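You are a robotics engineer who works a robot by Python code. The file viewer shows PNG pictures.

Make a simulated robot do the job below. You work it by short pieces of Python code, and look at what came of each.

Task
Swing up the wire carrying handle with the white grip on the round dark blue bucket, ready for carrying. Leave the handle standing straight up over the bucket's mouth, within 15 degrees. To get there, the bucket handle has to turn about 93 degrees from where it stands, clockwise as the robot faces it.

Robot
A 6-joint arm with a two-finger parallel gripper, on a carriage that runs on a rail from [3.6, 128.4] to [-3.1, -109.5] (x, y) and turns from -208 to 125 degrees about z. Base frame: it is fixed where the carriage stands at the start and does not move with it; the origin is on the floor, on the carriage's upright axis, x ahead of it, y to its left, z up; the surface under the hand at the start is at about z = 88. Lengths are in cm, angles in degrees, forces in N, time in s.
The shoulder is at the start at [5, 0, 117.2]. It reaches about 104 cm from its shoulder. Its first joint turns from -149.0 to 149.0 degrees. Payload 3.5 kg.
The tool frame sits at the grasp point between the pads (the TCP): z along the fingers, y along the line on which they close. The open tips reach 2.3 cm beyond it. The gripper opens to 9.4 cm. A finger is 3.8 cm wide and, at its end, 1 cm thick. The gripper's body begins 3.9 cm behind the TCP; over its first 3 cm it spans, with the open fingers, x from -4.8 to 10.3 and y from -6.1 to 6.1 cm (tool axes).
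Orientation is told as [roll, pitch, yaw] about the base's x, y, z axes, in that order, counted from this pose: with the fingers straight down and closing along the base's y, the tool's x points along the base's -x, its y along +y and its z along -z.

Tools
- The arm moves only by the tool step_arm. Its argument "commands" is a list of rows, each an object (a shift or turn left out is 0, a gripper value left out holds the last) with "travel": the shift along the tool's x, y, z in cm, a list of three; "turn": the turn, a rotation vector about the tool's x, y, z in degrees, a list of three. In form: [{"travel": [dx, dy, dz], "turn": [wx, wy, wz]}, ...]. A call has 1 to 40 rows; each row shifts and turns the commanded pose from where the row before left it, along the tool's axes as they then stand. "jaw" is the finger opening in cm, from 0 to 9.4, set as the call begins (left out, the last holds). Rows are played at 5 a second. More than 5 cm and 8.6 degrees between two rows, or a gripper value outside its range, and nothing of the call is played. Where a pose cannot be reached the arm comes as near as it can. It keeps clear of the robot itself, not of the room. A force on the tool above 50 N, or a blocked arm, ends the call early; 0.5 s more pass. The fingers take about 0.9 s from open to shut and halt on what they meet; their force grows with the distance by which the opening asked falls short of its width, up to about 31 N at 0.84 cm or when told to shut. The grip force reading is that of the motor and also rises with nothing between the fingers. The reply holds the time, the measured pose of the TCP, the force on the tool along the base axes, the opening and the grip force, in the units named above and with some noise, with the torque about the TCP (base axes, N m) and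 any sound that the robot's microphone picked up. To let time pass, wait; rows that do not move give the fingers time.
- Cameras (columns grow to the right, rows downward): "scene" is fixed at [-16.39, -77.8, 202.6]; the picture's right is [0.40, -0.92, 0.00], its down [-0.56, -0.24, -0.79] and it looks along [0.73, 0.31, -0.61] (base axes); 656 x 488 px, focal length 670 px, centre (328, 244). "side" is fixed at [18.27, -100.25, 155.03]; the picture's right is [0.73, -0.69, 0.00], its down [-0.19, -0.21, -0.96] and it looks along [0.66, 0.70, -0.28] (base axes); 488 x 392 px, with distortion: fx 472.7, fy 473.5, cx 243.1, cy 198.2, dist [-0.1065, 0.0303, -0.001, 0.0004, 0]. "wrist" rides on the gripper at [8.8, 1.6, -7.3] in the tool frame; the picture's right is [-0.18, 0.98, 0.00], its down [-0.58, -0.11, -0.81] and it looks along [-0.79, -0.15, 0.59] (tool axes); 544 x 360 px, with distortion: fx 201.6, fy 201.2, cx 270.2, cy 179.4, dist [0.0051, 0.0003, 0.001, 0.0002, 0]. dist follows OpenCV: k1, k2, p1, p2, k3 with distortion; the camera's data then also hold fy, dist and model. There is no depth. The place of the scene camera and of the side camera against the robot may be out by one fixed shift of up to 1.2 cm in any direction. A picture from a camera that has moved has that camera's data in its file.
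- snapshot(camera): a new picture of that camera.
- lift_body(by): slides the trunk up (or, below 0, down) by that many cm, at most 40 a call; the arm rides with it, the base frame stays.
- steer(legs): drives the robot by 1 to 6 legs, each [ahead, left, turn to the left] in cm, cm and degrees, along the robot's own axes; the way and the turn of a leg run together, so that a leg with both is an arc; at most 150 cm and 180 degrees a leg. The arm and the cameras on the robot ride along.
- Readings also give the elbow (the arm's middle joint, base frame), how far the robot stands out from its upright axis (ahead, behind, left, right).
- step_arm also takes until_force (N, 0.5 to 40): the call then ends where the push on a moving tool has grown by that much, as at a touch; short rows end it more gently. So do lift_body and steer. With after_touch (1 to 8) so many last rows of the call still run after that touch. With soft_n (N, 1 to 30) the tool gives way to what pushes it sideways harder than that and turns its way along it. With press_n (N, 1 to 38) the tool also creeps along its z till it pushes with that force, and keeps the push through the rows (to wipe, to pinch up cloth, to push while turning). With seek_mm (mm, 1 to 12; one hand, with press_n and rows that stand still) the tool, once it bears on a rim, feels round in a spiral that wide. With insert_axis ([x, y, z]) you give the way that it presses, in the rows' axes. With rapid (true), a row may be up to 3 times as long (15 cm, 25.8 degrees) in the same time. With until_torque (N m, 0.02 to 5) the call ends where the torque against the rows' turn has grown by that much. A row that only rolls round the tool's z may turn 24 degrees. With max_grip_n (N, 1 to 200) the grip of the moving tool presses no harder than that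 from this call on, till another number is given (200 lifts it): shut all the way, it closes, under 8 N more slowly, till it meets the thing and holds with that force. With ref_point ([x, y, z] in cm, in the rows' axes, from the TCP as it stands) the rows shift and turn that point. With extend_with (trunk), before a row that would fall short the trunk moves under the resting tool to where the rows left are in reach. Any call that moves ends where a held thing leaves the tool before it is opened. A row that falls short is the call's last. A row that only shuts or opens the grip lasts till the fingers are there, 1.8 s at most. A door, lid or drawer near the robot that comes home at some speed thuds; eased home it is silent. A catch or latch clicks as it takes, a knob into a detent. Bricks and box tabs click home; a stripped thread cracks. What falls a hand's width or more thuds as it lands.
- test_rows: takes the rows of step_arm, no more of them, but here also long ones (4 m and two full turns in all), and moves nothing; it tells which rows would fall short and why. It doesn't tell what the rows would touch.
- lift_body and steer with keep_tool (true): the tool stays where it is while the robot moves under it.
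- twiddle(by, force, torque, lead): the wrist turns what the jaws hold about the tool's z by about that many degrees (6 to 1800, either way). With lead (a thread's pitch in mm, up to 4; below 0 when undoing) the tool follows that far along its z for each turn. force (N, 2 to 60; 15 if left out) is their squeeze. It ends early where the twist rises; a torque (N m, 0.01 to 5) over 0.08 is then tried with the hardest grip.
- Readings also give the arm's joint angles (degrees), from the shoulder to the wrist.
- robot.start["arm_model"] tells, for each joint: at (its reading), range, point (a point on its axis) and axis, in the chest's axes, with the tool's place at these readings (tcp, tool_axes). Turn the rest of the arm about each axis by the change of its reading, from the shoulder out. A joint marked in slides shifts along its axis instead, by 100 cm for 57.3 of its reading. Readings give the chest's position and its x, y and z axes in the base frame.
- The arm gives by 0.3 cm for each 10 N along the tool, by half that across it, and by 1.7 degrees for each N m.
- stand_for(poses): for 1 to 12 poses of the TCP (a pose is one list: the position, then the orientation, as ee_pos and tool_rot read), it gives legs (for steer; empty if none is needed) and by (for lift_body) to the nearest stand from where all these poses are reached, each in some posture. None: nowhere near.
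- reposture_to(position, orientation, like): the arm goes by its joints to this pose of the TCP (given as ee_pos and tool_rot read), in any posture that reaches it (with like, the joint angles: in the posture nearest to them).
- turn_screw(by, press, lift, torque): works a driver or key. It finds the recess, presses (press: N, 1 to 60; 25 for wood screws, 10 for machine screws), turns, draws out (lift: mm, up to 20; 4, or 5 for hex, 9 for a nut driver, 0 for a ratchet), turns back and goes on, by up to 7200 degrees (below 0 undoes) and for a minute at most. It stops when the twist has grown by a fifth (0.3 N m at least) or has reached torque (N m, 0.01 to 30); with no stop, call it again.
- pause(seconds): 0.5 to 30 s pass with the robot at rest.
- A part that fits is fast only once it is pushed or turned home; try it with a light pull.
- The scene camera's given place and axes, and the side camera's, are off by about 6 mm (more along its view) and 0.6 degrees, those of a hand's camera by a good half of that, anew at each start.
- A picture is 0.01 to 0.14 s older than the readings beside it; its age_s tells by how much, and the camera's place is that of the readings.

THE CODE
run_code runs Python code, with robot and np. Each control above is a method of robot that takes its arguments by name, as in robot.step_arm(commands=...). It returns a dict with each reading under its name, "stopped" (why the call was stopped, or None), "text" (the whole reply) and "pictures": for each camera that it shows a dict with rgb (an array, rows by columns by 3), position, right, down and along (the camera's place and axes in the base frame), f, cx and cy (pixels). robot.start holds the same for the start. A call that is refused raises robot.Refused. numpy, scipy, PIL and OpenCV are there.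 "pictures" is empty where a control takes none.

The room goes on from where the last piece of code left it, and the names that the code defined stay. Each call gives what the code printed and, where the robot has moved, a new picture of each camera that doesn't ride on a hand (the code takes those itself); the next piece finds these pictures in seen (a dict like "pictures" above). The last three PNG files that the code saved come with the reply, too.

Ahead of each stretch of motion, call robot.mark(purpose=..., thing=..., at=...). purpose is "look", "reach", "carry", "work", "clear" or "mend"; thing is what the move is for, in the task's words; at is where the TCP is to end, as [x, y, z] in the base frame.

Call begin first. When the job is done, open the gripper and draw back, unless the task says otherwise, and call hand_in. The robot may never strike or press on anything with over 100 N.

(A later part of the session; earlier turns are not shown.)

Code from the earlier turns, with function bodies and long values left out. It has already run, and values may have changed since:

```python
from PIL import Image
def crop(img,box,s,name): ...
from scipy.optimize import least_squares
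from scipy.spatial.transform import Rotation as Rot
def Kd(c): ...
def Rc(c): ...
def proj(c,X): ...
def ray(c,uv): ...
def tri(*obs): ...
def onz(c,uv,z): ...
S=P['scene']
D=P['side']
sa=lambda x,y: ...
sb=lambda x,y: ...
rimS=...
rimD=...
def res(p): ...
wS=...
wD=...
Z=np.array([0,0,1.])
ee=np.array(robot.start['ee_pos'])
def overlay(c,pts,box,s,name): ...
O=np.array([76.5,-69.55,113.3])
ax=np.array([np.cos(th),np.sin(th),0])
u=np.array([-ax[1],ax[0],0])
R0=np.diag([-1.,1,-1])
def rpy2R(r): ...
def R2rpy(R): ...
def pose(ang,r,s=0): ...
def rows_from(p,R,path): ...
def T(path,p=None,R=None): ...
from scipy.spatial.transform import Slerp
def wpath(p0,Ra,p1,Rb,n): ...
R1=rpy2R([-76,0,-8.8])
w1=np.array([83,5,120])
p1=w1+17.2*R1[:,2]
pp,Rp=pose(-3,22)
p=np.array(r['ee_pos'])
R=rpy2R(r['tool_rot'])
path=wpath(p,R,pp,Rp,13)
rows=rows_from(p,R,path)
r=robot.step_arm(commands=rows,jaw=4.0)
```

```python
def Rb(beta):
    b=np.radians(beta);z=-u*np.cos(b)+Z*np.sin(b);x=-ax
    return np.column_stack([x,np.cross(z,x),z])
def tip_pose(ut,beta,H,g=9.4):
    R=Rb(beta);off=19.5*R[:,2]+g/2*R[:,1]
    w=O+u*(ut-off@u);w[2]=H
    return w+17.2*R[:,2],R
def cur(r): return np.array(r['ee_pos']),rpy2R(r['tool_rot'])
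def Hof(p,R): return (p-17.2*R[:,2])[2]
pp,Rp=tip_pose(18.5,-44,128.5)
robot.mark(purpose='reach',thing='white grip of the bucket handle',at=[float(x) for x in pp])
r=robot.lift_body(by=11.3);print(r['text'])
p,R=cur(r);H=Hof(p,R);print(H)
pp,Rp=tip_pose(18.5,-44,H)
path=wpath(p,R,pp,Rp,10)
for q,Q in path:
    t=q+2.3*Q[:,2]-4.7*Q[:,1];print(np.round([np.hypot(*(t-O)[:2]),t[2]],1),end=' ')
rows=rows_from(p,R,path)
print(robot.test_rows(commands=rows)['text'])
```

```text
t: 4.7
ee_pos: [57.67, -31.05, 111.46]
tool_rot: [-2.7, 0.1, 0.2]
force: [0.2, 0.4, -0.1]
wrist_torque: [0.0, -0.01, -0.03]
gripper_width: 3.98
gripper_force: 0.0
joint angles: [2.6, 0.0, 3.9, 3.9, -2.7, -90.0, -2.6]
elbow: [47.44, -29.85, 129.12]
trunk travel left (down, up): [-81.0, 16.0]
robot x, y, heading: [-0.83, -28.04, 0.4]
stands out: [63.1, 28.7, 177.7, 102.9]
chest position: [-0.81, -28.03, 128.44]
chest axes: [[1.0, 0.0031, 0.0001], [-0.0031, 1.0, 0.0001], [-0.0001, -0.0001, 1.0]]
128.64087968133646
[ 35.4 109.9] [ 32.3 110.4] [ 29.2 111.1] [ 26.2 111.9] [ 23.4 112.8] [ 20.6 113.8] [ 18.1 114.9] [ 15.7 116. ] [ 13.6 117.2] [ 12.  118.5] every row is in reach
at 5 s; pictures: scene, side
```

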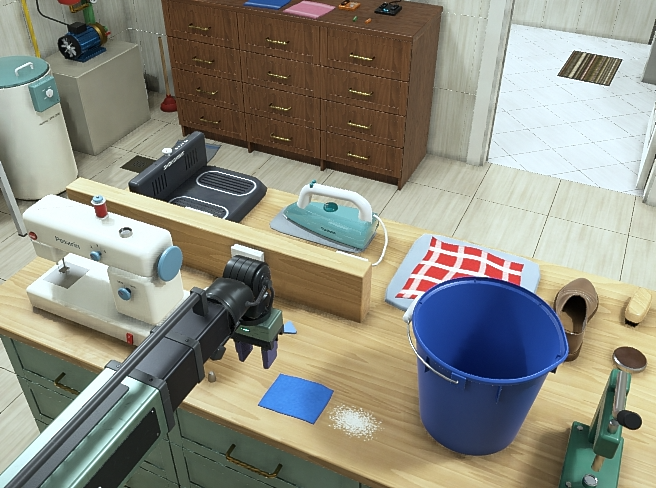

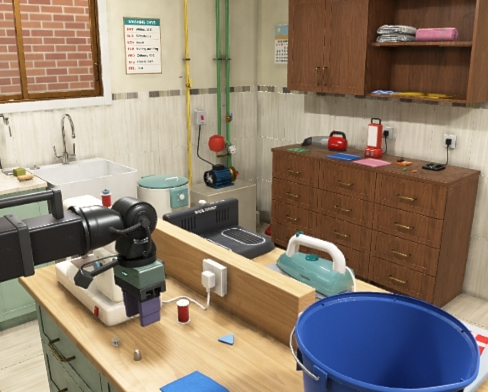

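```python
def wpath2(p0,Ra,p1,Rb_,ts,rs):
    w0=p0-17.2*Ra[:,2];w1=p1-17.2*Rb_[:,2];sl=Slerp([0,1],Rot.from_matrix([Ra,Rb_]));out=[]
    for t,s in zip(ts,rs):
        R=sl(s).as_matrix();out.append((w0+(w1-w0)*t+17.2*R[:,2],R))
    return out
pp,Rp=tip_pose(19.0,-46,H)
ts=np.array([.08,.19,.31,.43,.55,.67,.78,.88,.95,1]);rs=np.array([.1,.25,.42,.59,.74,.86,.95,1,1,1])
path=wpath2(p,R,pp,Rp,ts,rs)
for q,Q in path:
    t=q+2.3*Q[:,2]-4.7*Q[:,1];print(np.round([np.hypot(*(t-O)[:2]),t[2]],1),end=' ')
rows=rows_from(p,R,path)
tt=robot.test_rows(commands=rows)['text'];print(tt)
if 'every row' in tt:
    r=robot.step_arm(commands=rows,jaw=9.4);print(r['text'])
    cp,cR=path[-1];print(cp,R2rpy(cR))
    W1=robot.snapshot(camera='wrist')['pictures']['wrist']
    crop(W1['rgb'],(0,0,544,360),2,'a.png')
    def model(ang,O=O,rg=14.4,rr=0.85,L=4.1):
        a=np.radians(ang);e=u*np.cos(a)+Z*np.sin(a);n=np.cross(ax,e)
        return [O+rg*e+s*ax+rr*(np.cos(t)*e+np.sin(t)*n) for s in(-L,L) for t in np.linspace(0,6.28,16)]+[O+14.05*np.cos(t)*ax+rg*np.sin(t)*e for t in np.linspace(0,np.pi,50)]+[O+2.1*Z+13.55*(np.cos(t)*ax+np.sin(t)*u) for t in np.linspace(0,2*np.pi,120)]
    overlay(W1,model(-3),(100,0,440,260),3,'b.png')
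```

```text
[ 35.9 109.8] [ 32.  110.7] [ 28.  111.9] [ 24.1 113.4] [ 20.6 114.9] [ 17.5 116.2] [ 15.1 117.3] [ 13.4 117.9] [ 12.6 117.9] [ 12.2 117.9] every row is in reach
t: 7.0
ee_pos: [79.15, -52.77, 116.19]
tool_rot: [-44.0, 0.3, -8.9]
force: [0.3, 0.1, 0.4]
wrist_torque: [0.0, 0.03, -0.01]
gripper_width: 9.41
gripper_force: 0.0
joint angles: [9.7, 0.0, 10.8, 10.8, -44.1, -89.7, -0.7]
elbow: [70.86, -39.18, 128.3]
joints allow a turn about the tool's z of: [170.0, -170.0]
trunk travel left (down, up): [-81.0, 16.0]
robot x, y, heading: [-0.83, -28.04, 0.4]
stands out: [86.1, 28.7, 177.7, 102.9]
chest position: [-0.78, -28.03, 128.41]
chest axes: [[1.0, 0.0031, -0.0001], [-0.0031, 1.0, 0.0001], [0.0001, -0.0001, 1.0]]
[ 79.13392918 -52.53585261 116.26823512] [-4.40000000e+01  1.27222187e-14 -8.80000000e+00]
at 7 s; pictures: scene, side, a.png, b.png
```

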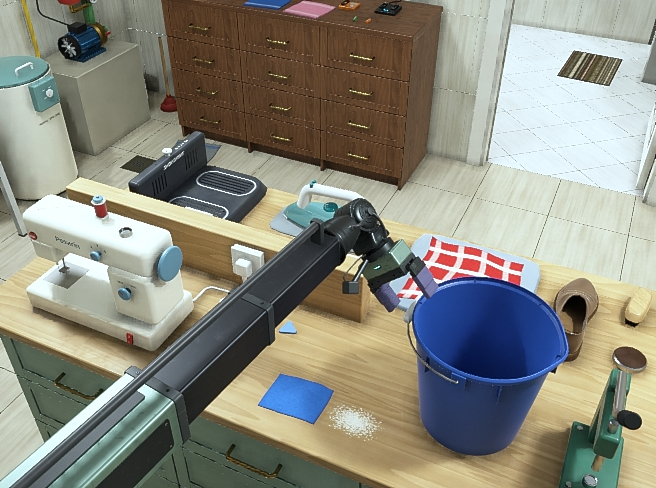

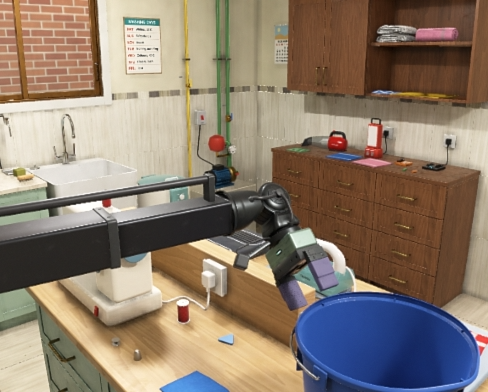

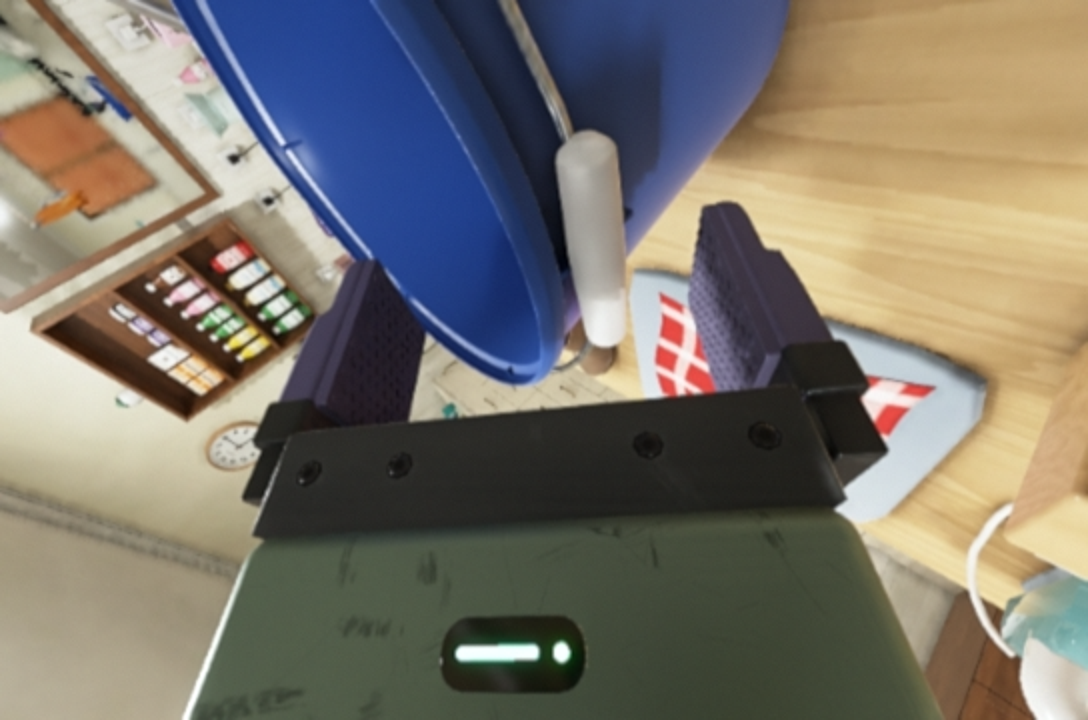

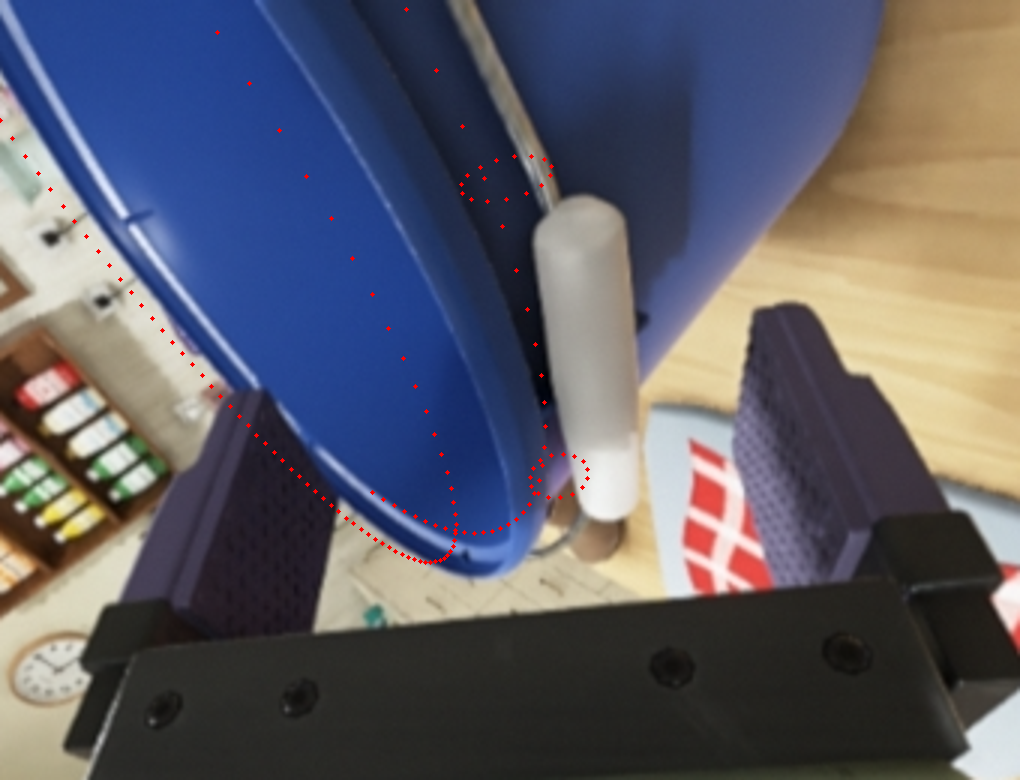

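```python
S1=seen['scene'];D1=seen['side']
p,R=cur(r)
print(W1['position'],R.T@(W1['position']-p),W1['age_s'])
W1=robot.snapshot(camera='wrist')['pictures']['wrist']
print(W1['position'],R.T@(W1['position']-p),W1['age_s'])
def fing(p,R,g=9.4):
    return [p+R@np.array([dx,dy,dz]) for dx in(-1.9,1.9) for dy in(-g/2-1,-g/2,g/2,g/2+1) for dz in (2.3,)]+[p+R@np.array([dx,dy,dz]) for dx in(-1.9,1.9) for dy in(-g/2,g/2) for dz in (1,0,-1,-2,-3)]
overlay(W1,fing(p,R)+model(-3),(100,0,440,260),3,'a.png')
overlay(S1,fing(p,R)+model(-3),(360,240,460,340),10,'b.png')
overlay(D1,fing(p,R)+model(-3),(260,235,360,345),10,'c.png')
```

```text
[ 71.2  -45.03 120.42] [ 9.07376337  1.71046249 -7.46619959] 0.025
[ 71.2  -45.03 120.42] [ 9.07376337  1.71046249 -7.46619959] 0.025
at 7 s; pictures: a.png, b.png, c.png
```

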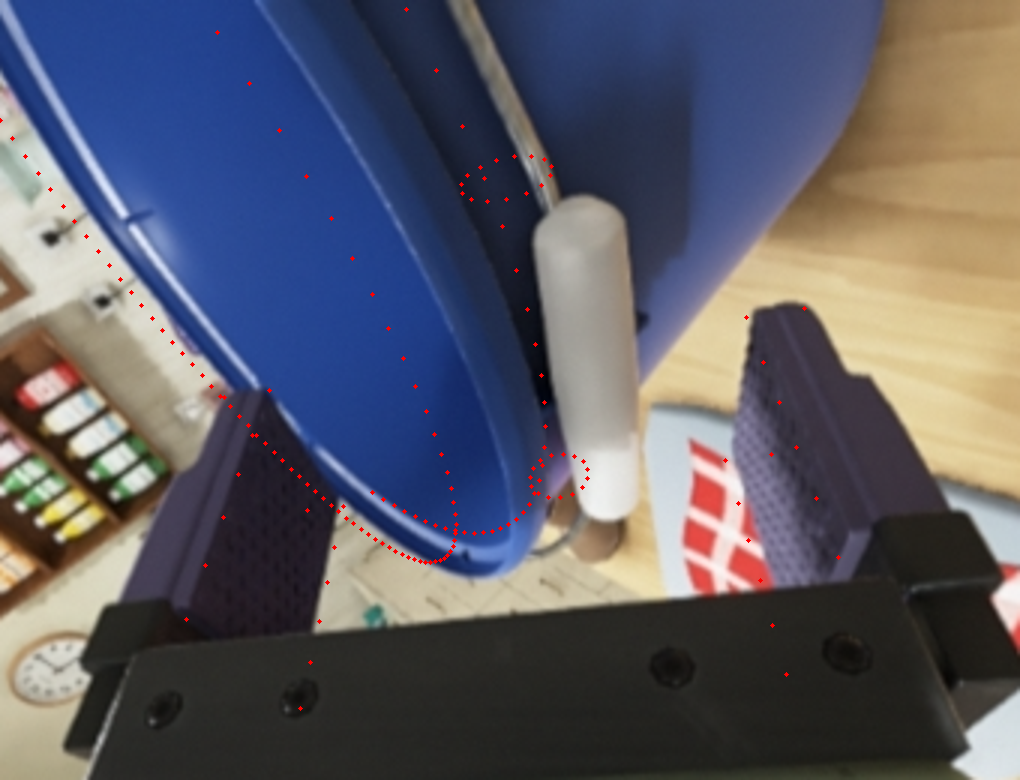

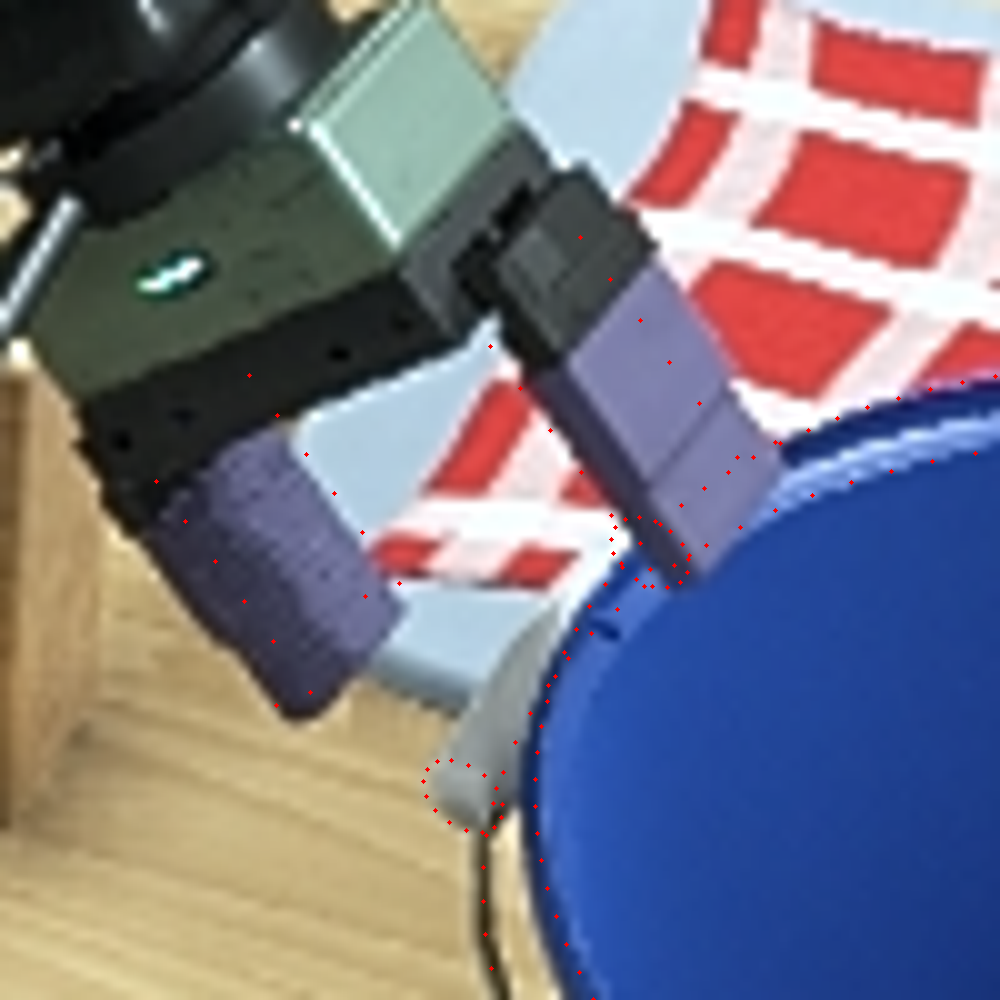

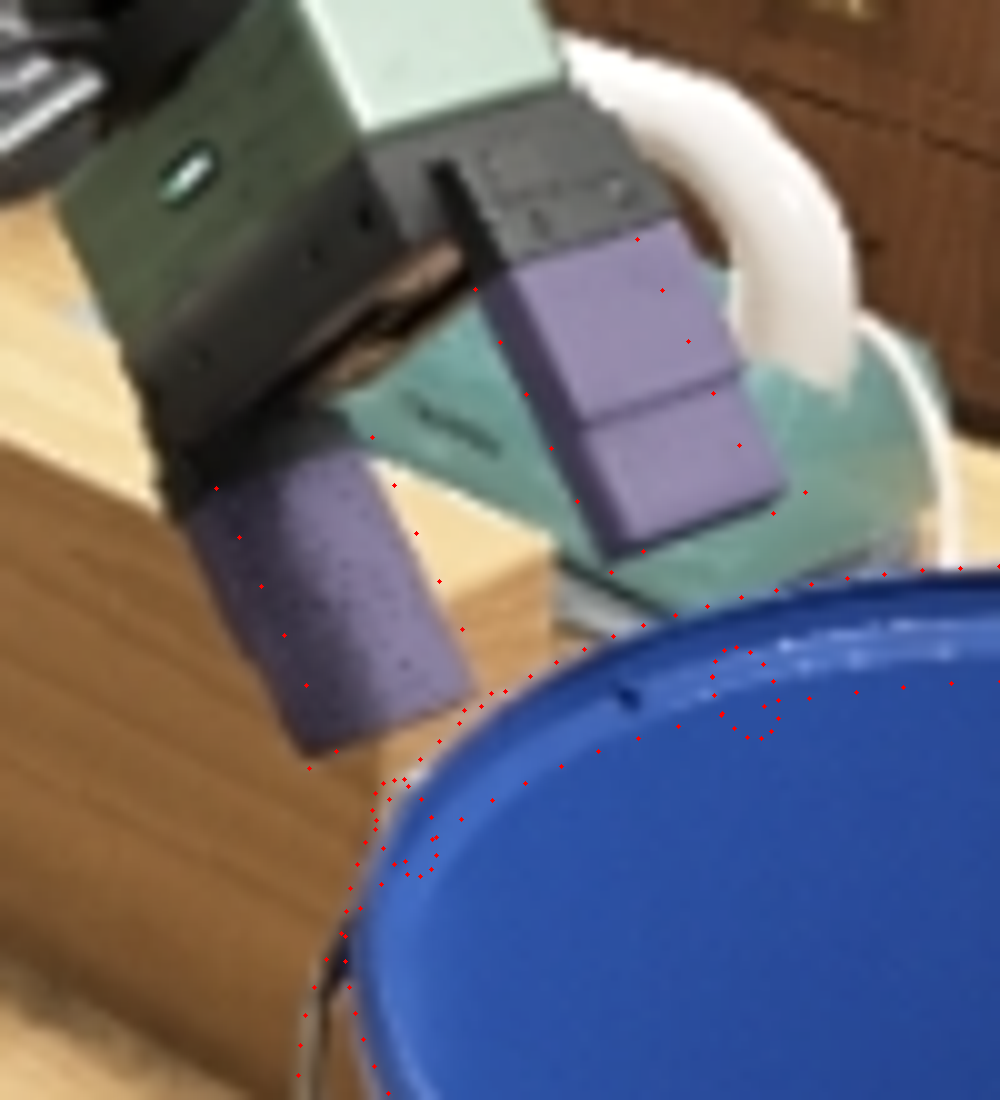

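```python
def grid(c,box,s,name,gam=1.0,step=10):
    a=(255*(c['rgb']/255.)**gam).astype(np.uint8)
    im=Image.fromarray(a).crop(box); im=np.array(im.resize((im.width*s,im.height*s),Image.BICUBIC))
    Image.fromarray(im).save(name)
grid(W1,(170,0,330,200),6,'a.png',0.6)
grid(S1,(360,260,450,330),12,'b.png',0.8)
grid(D1,(265,250,350,325),12,'c.png',0.8)
```

```text
at 7 s; pictures: a.png, b.png, c.png
```

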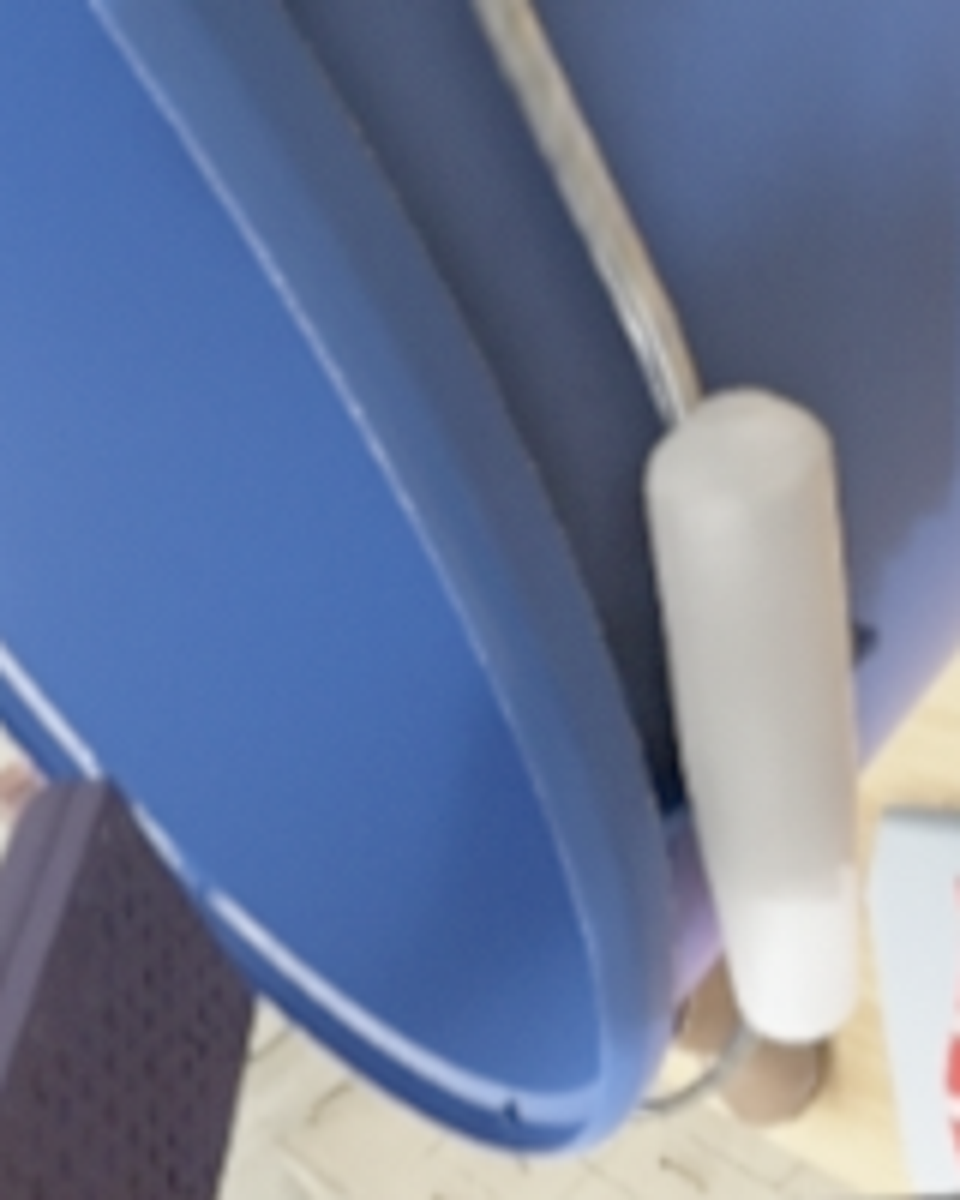

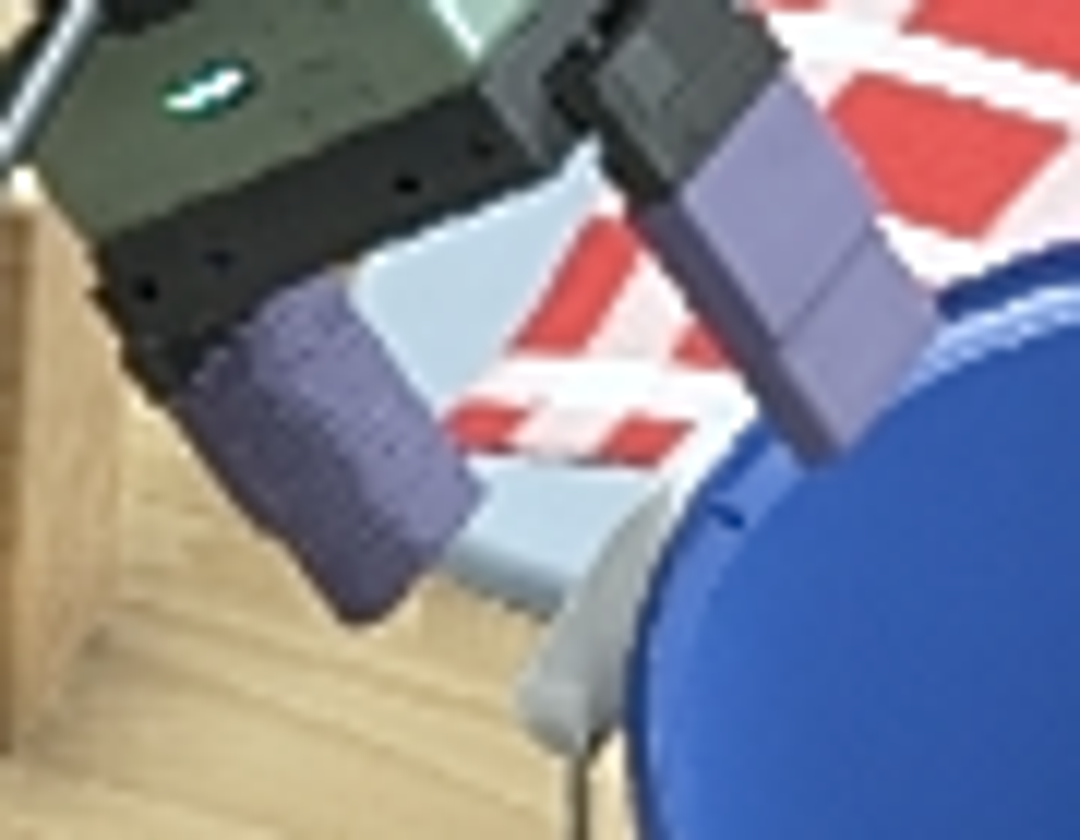

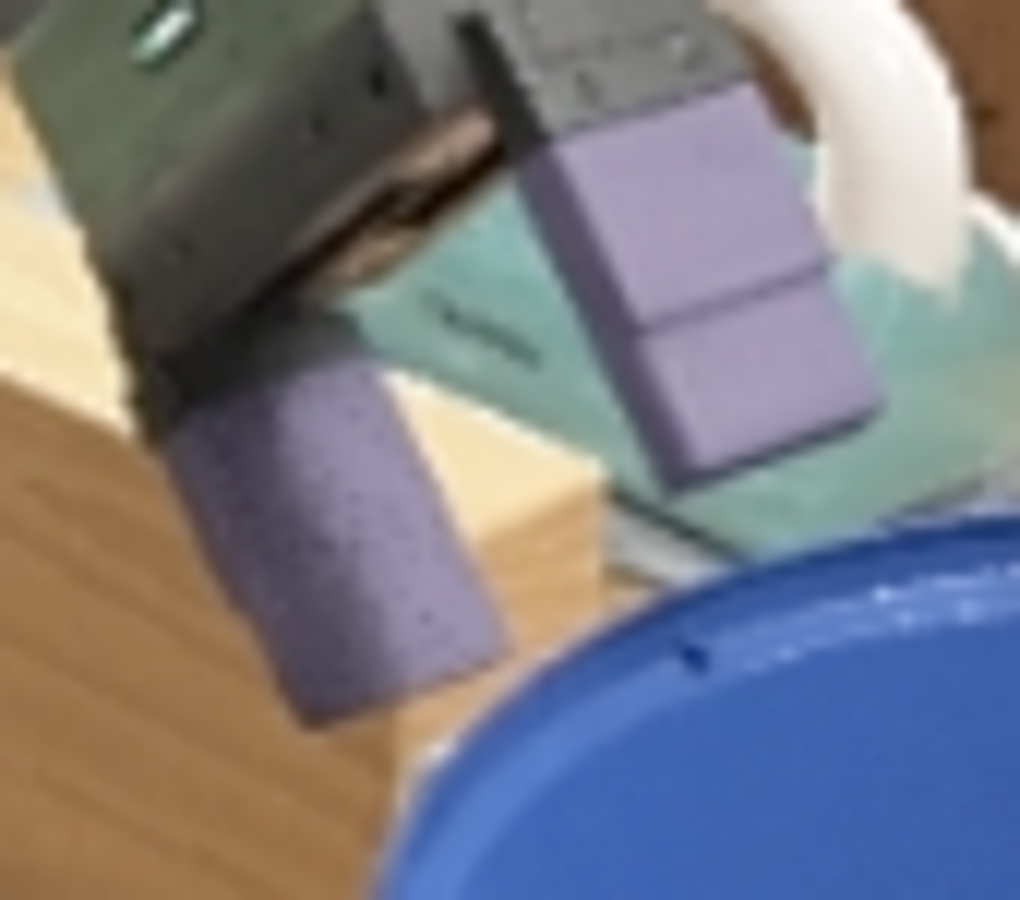

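```python
mk=lambda x0,y0,s:(lambda L:[(x0+x/s-.5,y0+y/s-.5) for x,y in L])
w6=mk(170,0,6);s12=mk(360,260,12);d12=mk(265,250,12);w3=mk(100,0,3);s5=mk(390,260,5);d5=mk(275,275,5)
p1_,R1_=cur(r)
TP=lambda *v:p1_+R1_@np.array(v)
ctrl={'S':list(zip([TP(1.9,5.7,2.3),TP(-1.9,4.7,2.3),TP(1.9,-4.7,2.3),TP(1.9,-5.7,2.3),TP(-1.9,-5.7,2.3)],s12([(348,632),(489,490),(808,472),(846,455),(948,312)]))),
      'D':list(zip([TP(1.9,5.7,2.3),TP(-1.9,4.7,2.3),TP(1.9,-4.7,2.3),TP(1.9,-5.7,2.3),TP(-1.9,-5.7,2.3)],d12([(305,738),(514,645),(668,502),(704,474),(890,402)]))),
      'W':list(zip([TP(1.9,4.7,2.3),TP(1.9,5.7,2.3),TP(1.9,-4.7,2.3),TP(1.9,-5.7,2.3),TP(-1.9,4.7,2.3),TP(-1.9,-4.7,2.3)],w3([(753,309),(808,300),(268,388),(228,392),(731,455),(340,503)])))}
def corr(c,q):
    c=dict(c);M=Rc(c);U,_,Vt=np.linalg.svd(M);M=U@Vt
    M=M@Rot.from_rotvec(np.radians(q[3:6])).as_matrix().T
    c['right'],c['down'],c['along']=M;c['position']=c['position']+q[:3];return c
def raydist(c,uv,curve):
    v=ray(c,uv);d=curve-c['position'];pr=d-np.outer(d@v,v)
    a=pr[:-1];b=pr[1:]-a;t=np.clip(-(a*b).sum(1)/(b*b).sum(1),0,1)
    return np.linalg.norm(a+t[:,None]*b,axis=1).min()
rim={'S':rimS,'D':rimD,'W':w6([(90,0),(200,175),(300,335),(400,505),(480,660),(545,820),(285,0),(370,155),(460,310),(540,480),(600,625),(655,790),(560,1158),(480,1148),(380,1095),(280,1012)])+w3([(0,75),(100,220),(180,325)])}
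wire={'S':wS,'D':wD,'W':w6([(500,0),(558,130),(620,255),(678,390),(735,1060),(690,1097)])}
grip={'S':s12([(535,655),(580,590),(625,528)]),'W':w6([(648,510),(668,680),(700,850),(732,1000),(836,470),(850,650),(857,830),(856,980)])}
pts={'piv':{'S':sa(335,610),'D':sb(212,518)},
     'n1':{'S':sa(153,214),'D':sb(238,149)},
     'n2':{'S':sa(427,105),'D':sb(600,124),'W':w6([(512,1110)])[0]},
     'n3':{'S':sa(752,222),'D':sb(938,281),'W':w3([(137,217)])[0]},
     'n4':{'S':sa(840,485),'D':sb(934,523)}}
names='cx cy zr Rr rm th zp Ra Rg ang rr Rn zn Rw'.split()
x0=np.r_[[77.5,-69,114.3,13.1,.5,-9,112.5,14.1,14.5,-3,.85,13.3,113.5,14.5],np.zeros(18)]
tc=np.linspace(0,2*np.pi,241);th_=np.linspace(0,np.pi,121)
def geo(x):
    cx,cy,zr,Rr,rm,th,zp,Ra,Rg,ang,rr,Rn,zn,Rw=x[:14]
    A=np.array([np.cos(np.radians(th)),np.sin(np.radians(th)),0]);U=np.cross(Z,A);e=U*np.cos(np.radians(ang))+Z*np.sin(np.radians(ang));o=np.array([cx,cy,zp])
    return A,U,e,o,np.array([cx,cy,zr])+Rr*(np.outer(np.cos(tc),A)+np.outer(np.sin(tc),U)),o+Ra*np.outer(np.cos(th_),A)+Rw*np.outer(np.sin(th_),e),np.array([o+Rg*e-8*A,o+Rg*e+8*A])
def cams(x): return {'S':corr(S,x[14:20]),'D':corr(D,x[20:26]),'W':corr(W1,x[26:32])}
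def res(x,show=False):
    cs=cams(x);A,U,e,o,rc,wc,gc=geo(x);out={}
    for k,c in cs.items():
        out['ctrl'+k]=np.concatenate([(proj(c,X)[0]-uv)/(1.5 if k=='W' else .5) for X,uv in ctrl[k]])
        out['rim'+k]=[(raydist(c,uv,rc)-x[4])/.12 for uv in rim[k]]
        out['wire'+k]=[raydist(c,uv,wc)/.1 for uv in wire[k]]
        if k in grip: out['grip'+k]=[(raydist(c,uv,gc)-x[10])/(.04 if k=='W' else .08) for uv in grip[k]]
    X={'piv':o-x[7]*A}
    for n_,a in(('n1',90),('n2',30),('n3',-30),('n4',-90)):
        X[n_]=np.array([x[0],x[1],x[12]])+x[11]*(np.cos(np.radians(a))*A+np.sin(np.radians(a))*U)
    for n_,ob in pts.items(): out[n_]=np.concatenate([(proj(cs[k],X[n_])[0]-uv)/(2 if n_=='n4' else .8) for k,uv in ob.items()])
    out['prior']=np.r_[x[14:]/np.array([.8]*3+[.5]*3+[.8]*3+[.5]*3+[.25]*3+[.3]*3),(x[9]+3)/1.0]
    if show:
        for k,v in out.items():print(k,np.round(v,1))
    return np.concatenate([np.ravel(v) for v in out.values()])
f=least_squares(res,x0,loss='soft_l1');x=f.x;res(x,True)
sd=np.sqrt(np.diag(np.linalg.inv(f.jac.T@f.jac)))
for n_,a,b in zip(names,x,sd):print(n_,round(a,2),round(b,2))
print(np.round(x[14:],2))
A,U,e,o,rc,wc,gc=geo(x);cs=cams(x);xf=x.copy()
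print('grip',o+x[8]*e)
n=np.cross(A,e)
mp=list(rc)+list(wc)+[o+x[8]*e+s*A+x[10]*(np.cos(t)*e+np.sin(t)*n) for s in(-4.1,4.1) for t in np.linspace(0,6.28,16)]+fing(p1_,R1_)
cs['S']['rgb']=S1['rgb']
overlay(cs['W'],mp,(100,0,440,260),3,'a.png');overlay(cs['S'],mp,(360,250,590,410),5,'b.png')
```

```text
ctrlS [ 0.4  0.5  1.4 -0.2 -1.2 -0.   0.2  0.   0.3  1.3]
rimS [-1.  -0.3 -0.  -0.9 -0.2 -0.1 -0.1  0.3  0.7 -0.1 -0.3 -0.6]
wireS [0.8 0.  0.4 0.3 0.2 0.4 0.1 0.1 0.1 0.  0.4]
gripS [-0.6 -0.2 -0.2]
ctrlD [-0.3 -0.1  1.   0.  -0.8 -0.4 -0.4 -0.   0.8 -0.2]
rimD [-0.8 -0.7  0.1  0.1  0.1 -0.6 -0.6  0.4  0.7  1.2  0.8]
wireD [0.2 0.2 0.1 0.2 0.1 0.3 0.2 0.3 0.5]
ctrlW [-0.   0.2  0.8  0.2  0.1 -0.4 -1.1  0.3 -0.2  0.1  0.8  0.2]
rimW [-0.3  0.2  0.1 -0.2 -0.6 -0.7  0.1 -0.3  0.2  0.2  0.4  0.8  0.3  0.8
  0.9 -0.2  0.7 -0.1 -0.2]
wireW [0.3 0.9 0.5 0.2 0.  0.5]
gripW [-1.   1.5  0.8 -1.3 -0.4  1.3  1.4 -1. ]
piv [-0.5  0.9 -0.2 -0.2]
n1 [0.5 0.7 0.6 0.2]
n2 [-0.1  0.4 -0.1 -0.4 -0.4 -0.7]
n3 [ 0.6  0.   0.5 -0.8 71.6 93.4]
n4 [ 0.4 -0.7  0.7  0.4]
prior [-0.2  0.7  0.2  0.1 -0.3 -0.4 -0.2  0.2  0.2  0.6  0.8 -1.1  0.5 -0.7
  0.5  1.5  0.1  0.5 -0.2]
cx 78.19 0.1
cy -69.06 0.09
zr 113.7 0.06
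Rr 13.44 0.1
rm 0.67 0.04
th -7.57 0.36
zp 112.58 0.14
Ra 14.76 0.15
Rg 14.55 0.1
ang -3.25 0.59
rr 0.97 0.03
Rn 13.55 0.1
zn 113.22 0.09
Rw 14.69 0.1
[-0.19  0.59  0.17  0.06 -0.13 -0.18 -0.12  0.2   0.16  0.28  0.42 -0.55
  0.12 -0.18  0.12  0.46  0.03  0.15]
grip [ 80.10472436 -54.65429253 111.75365299]
at 7 s; pictures: a.png, b.png
```

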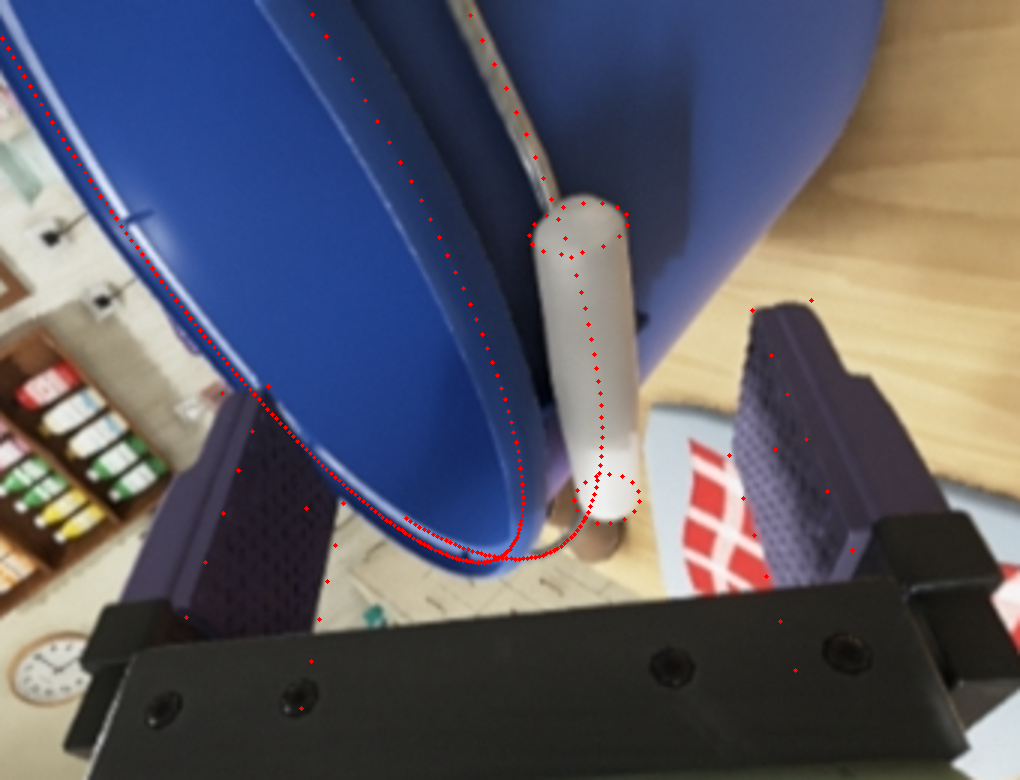

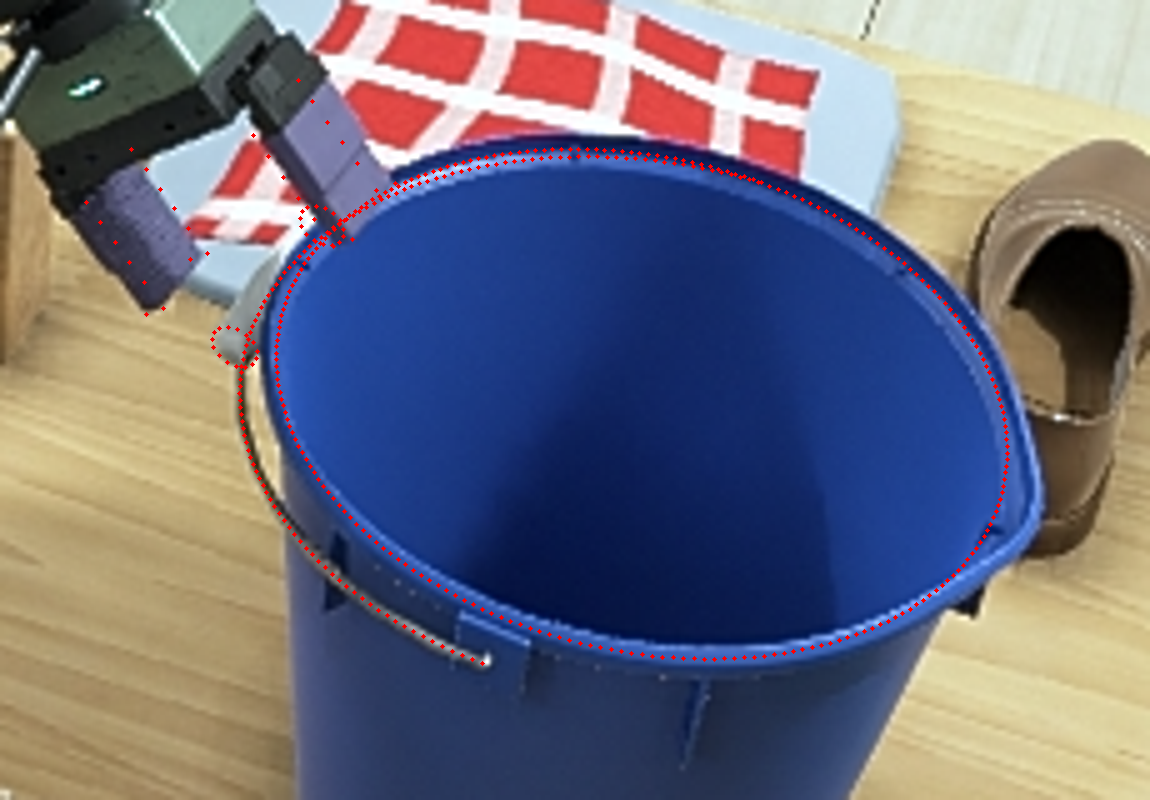

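```python
pts['n4']['W']=pts['n3'].pop('W')
_rd=raydist
def res2(y,show=False):
    global raydist
    h=y[-1]
    def rd(c,uv,curve):
        if len(curve)==241: return min(_rd(c,uv,curve+h*Z),_rd(c,uv,curve-h*Z))
        return _rd(c,uv,curve)
    raydist=rd
    try: out=res(y[:-1],show)
    finally: raydist=_rd
    return out
y0=np.r_[xf,0.3];y0[4]=0.4
f=least_squares(res2,y0,loss='soft_l1');res2(f.x,True);x=f.x[:-1];print('h',f.x[-1])
sd=np.sqrt(np.diag(np.linalg.inv(f.jac.T@f.jac)))
for n_,a,b in zip(names,x,sd):print(n_,round(a,2),round(b,2))
print(np.round(x[14:],2))
A,U,e,o,rc,wc,gc=geo(x);cs=cams(x);xf=x.copy()
print('grip',o+x[8]*e, 'in tool',R1_.T@(o+x[8]*e-p1_))
print('tip uz',(TP(0,4.7,2.3)-o)@U,TP(0,4.7,2.3)[2])
```

```text
ctrlS [ 0.1  0.3  1.2 -0.3 -1.4  0.  -0.1  0.1  0.2  1.3]
rimS [ 0.1  0.6  0.3 -1.  -0.4 -0.3 -0.3  0.2  0.6 -0.1 -0.2 -0.4]
wireS [0.7 0.1 0.5 0.4 0.2 0.3 0.2 0.  0.1 0.2 0.3]
gripS [-0.5 -0.2 -0.1]
ctrlD [-0.4 -0.   1.1  0.2 -0.9 -0.4 -0.5  0.   0.9  0. ]
rimD [ 0.2 -0.4 -0.1 -0.3 -0.3 -0.9 -0.8  0.2  0.7  1.1  0.8]
wireD [0.2 0.2 0.1 0.3 0.1 0.2 0.2 0.4 0.6]
ctrlW [-0.4  0.3  0.4  0.2  0.2 -0.3 -0.9  0.4 -0.3  0.2  1.   0.2]
rimW [-0.2  0.3  0.2 -0.1 -0.3 -0.3 -0.1 -0.5 -0.  -0.   0.1  0.5  0.   0.2
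  0.5 -0.3  0.8  0.1  0. ]
wireW [0.  0.7 0.4 0.1 0.1 0.3]
gripW [-1.7  1.1  0.9 -0.7 -0.1  1.3  0.8 -2.1]
piv [-0.4  0.9 -0.1 -0.1]
n1 [0.3 0.6 0.4 0.1]
n2 [-0.3  0.4 -0.2 -0.2  0.1 -0.3]
n3 [ 0.3  0.1  0.4 -0.5]
n4 [ 0.3 -0.7  0.6  0.4 -1.4  0.1]
prior [-0.1  0.5 -0.  -0.  -0.4  0.   0.1  0.  -0.1  0.5  0.5 -0.5  0.5 -0.4
  0.3  0.8 -0.1 -0.3 -0.3]
h 0.3644125690115553
cx 78.19 0.09
cy -69.04 0.09
zr 113.72 0.06
Rr 13.56 0.11
rm 0.36 0.13
th -7.33 0.33
zp 112.55 0.14
Ra 14.65 0.14
Rg 14.52 0.09
ang -3.29 0.59
rr 0.98 0.03
Rn 13.53 0.1
zn 113.28 0.09
Rw 14.67 0.09
[-0.09  0.39 -0.03 -0.01 -0.2   0.01  0.11  0.01 -0.08  0.25  0.24 -0.26
  0.13 -0.09  0.08  0.23 -0.02 -0.08]
grip [ 80.04110689 -54.66536721 111.71892187] in tool [-1.19700516  1.85373391  4.41677226]
tip uz 18.0414576227683 111.27069155165121
at 7 s; pictures: none, as the robot has not moved
```

```python
O=o.copy();ax=A.copy();u=U.copy();RG=14.55;RR=1.0
p,R=p1_,R1_;H=Hof(p,R);print(H)
pp,Rp=tip_pose(14.55,-58,H)
path=wpath2(p,R,pp,Rp,[.15,.42,.68,.87,.96,1],[.22,.58,.86,1,1,1])
for q,Q in path:
    t=q+2.3*Q[:,2]+4.7*Q[:,1];print(np.round([(t-O)@u,t[2]],2),np.round(Q.T@(o+x[8]*e-q),2))
rows=rows_from(p,R,path)
tt=robot.test_rows(commands=rows)['text'];print(tt)
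def model(ang,O_=None,L=4.1):
    O_=O if O_ is None else O_
    a=np.radians(ang);e=u*np.cos(a)+Z*np.sin(a);n=np.cross(ax,e)
    return [O_+RG*e+s*ax+RR*(np.cos(t)*e+np.sin(t)*n) for s in(-L,L) for t in np.linspace(0,6.28,16)]+[O_+14.65*(np.cos(t)*ax+np.sin(t)*e) for t in np.linspace(0,np.pi,50)]+[O_+1.17*Z+13.56*(np.cos(t)*ax+np.sin(t)*u) for t in np.linspace(0,2*np.pi,100)]
if 'every row' in tt:
    robot.mark(purpose='reach',thing='white grip of the bucket handle',at=[float(v) for v in pp])
    r=robot.step_arm(commands=rows);print(r['text'])
    cp,cR=path[-1];print(cp,R2rpy(cR))
    W2=corr(robot.snapshot(camera='wrist')['pictures']['wrist'],xf[26:32])
    overlay(W2,model(-3.3)+fing(cp,cR),(100,0,440,260),3,'a.png')
```

```text
128.5624749646744
[ 17.75 110.82] [-0.97  1.67  3.76]
[ 17.14 110.17] [-0.6   1.66  2.65]
[ 16.33 109.73] [-0.29  2.07  1.66]
[ 15.5  109.53] [-0.1   2.69  0.98]
[ 14.84 109.53] [-0.03  3.25  0.63]
[ 14.55 109.53] [-0.    3.49  0.48]
every row is in reach
t: 8.4
ee_pos: [79.49, -57.16, 114.0]
tool_rot: [-32.1, -0.1, -7.6]
force: [0.5, -0.8, -0.1]
wrist_torque: [0.0, -0.02, -0.01]
gripper_width: 9.41
gripper_force: 0.1
joint angles: [15.0, 0.0, 11.2, 11.2, -31.9, -86.1, -6.2]
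elbow: [71.13, -45.88, 128.56]
joints allow a turn about the tool's z of: [170.0, -160.0]
trunk travel left (down, up): [-81.0, 16.0]
robot x, y, heading: [-0.83, -28.04, 0.4]
stands out: [86.1, 28.7, 177.7, 102.9]
chest position: [-0.76, -28.09, 128.59]
chest axes: [[1.0, 0.0031, 0.0], [-0.0031, 1.0, 0.0001], [0.0, -0.0001, 1.0]]
[ 79.69558863 -57.35226114 113.97604771] [-32.           0.          -7.32767534]
at 8 s; pictures: scene, side, a.png
```

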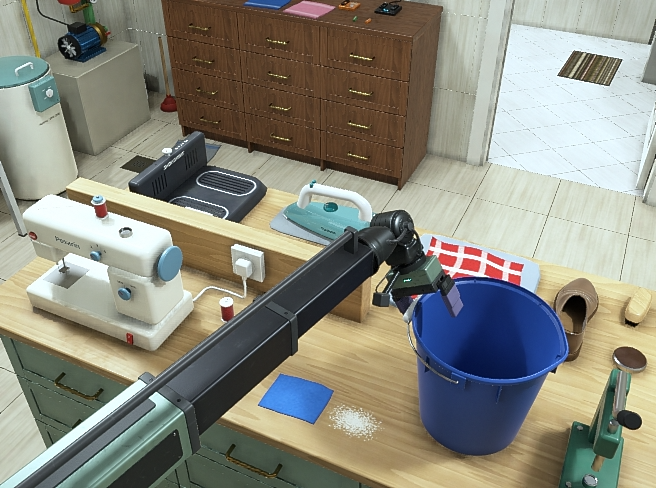

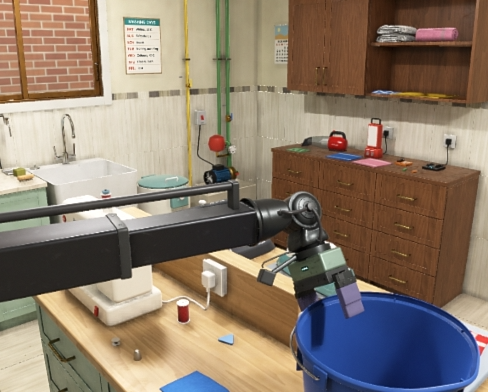

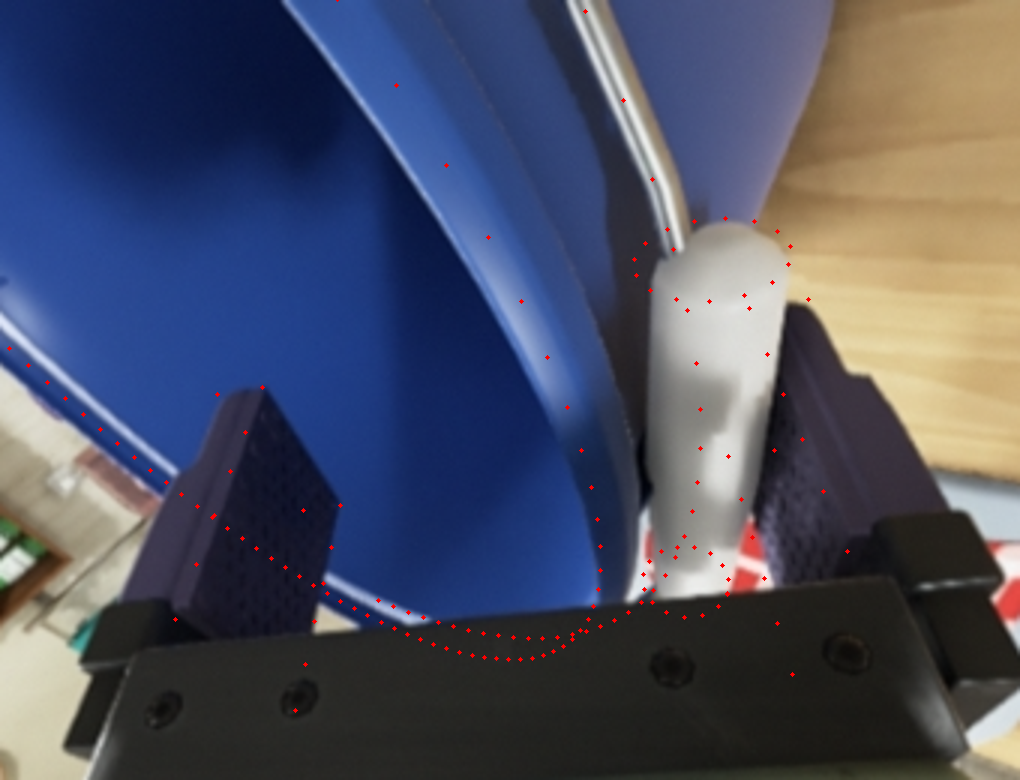

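```python
robot.mark(purpose='work',thing='bucket handle',at=[float(v) for v in cp+6.3*Z])
r=robot.lift_body(by=6.3,until_force=5);print(r['text'])
cp=cp+6.3*Z
W3=corr(robot.snapshot(camera='wrist')['pictures']['wrist'],xf[26:32])
S3=corr(robot.snapshot(camera='scene')['pictures']['scene'],xf[14:20])
D3=corr(robot.snapshot(camera='side')['pictures']['side'],xf[20:26])
overlay(W3,model(16.5)+fing(cp,cR),(100,0,440,260),3,'a.png')
overlay(S3,model(16.5),(370,240,590,470),4,'b.png')
overlay(D3,model(16.5),(260,220,488,392),4,'c.png')
```

```text
t: 12.8
ee_pos: [79.5, -57.14, 120.32]
tool_rot: [-32.3, 0.0, -7.5]
force: [1.0, 0.2, -0.4]
wrist_torque: [0.02, -0.02, -0.02]
gripper_width: 9.41
gripper_force: 0.0
joint angles: [15.0, 0.0, 11.2, 11.2, -32.0, -86.1, -6.2]
elbow: [71.18, -45.44, 134.59]
trunk travel left (down, up): [-87.3, 9.7]
robot x, y, heading: [-0.83, -28.04, 0.4]
stands out: [86.1, 28.7, 177.7, 102.9]
chest position: [-0.82, -28.0, 134.81]
chest axes: [[1.0, 0.0032, 0.0], [-0.0032, 1.0, 0.0], [0.0, 0.0, 1.0]]
at 13 s; pictures: scene, side, a.png, b.png, c.png
```

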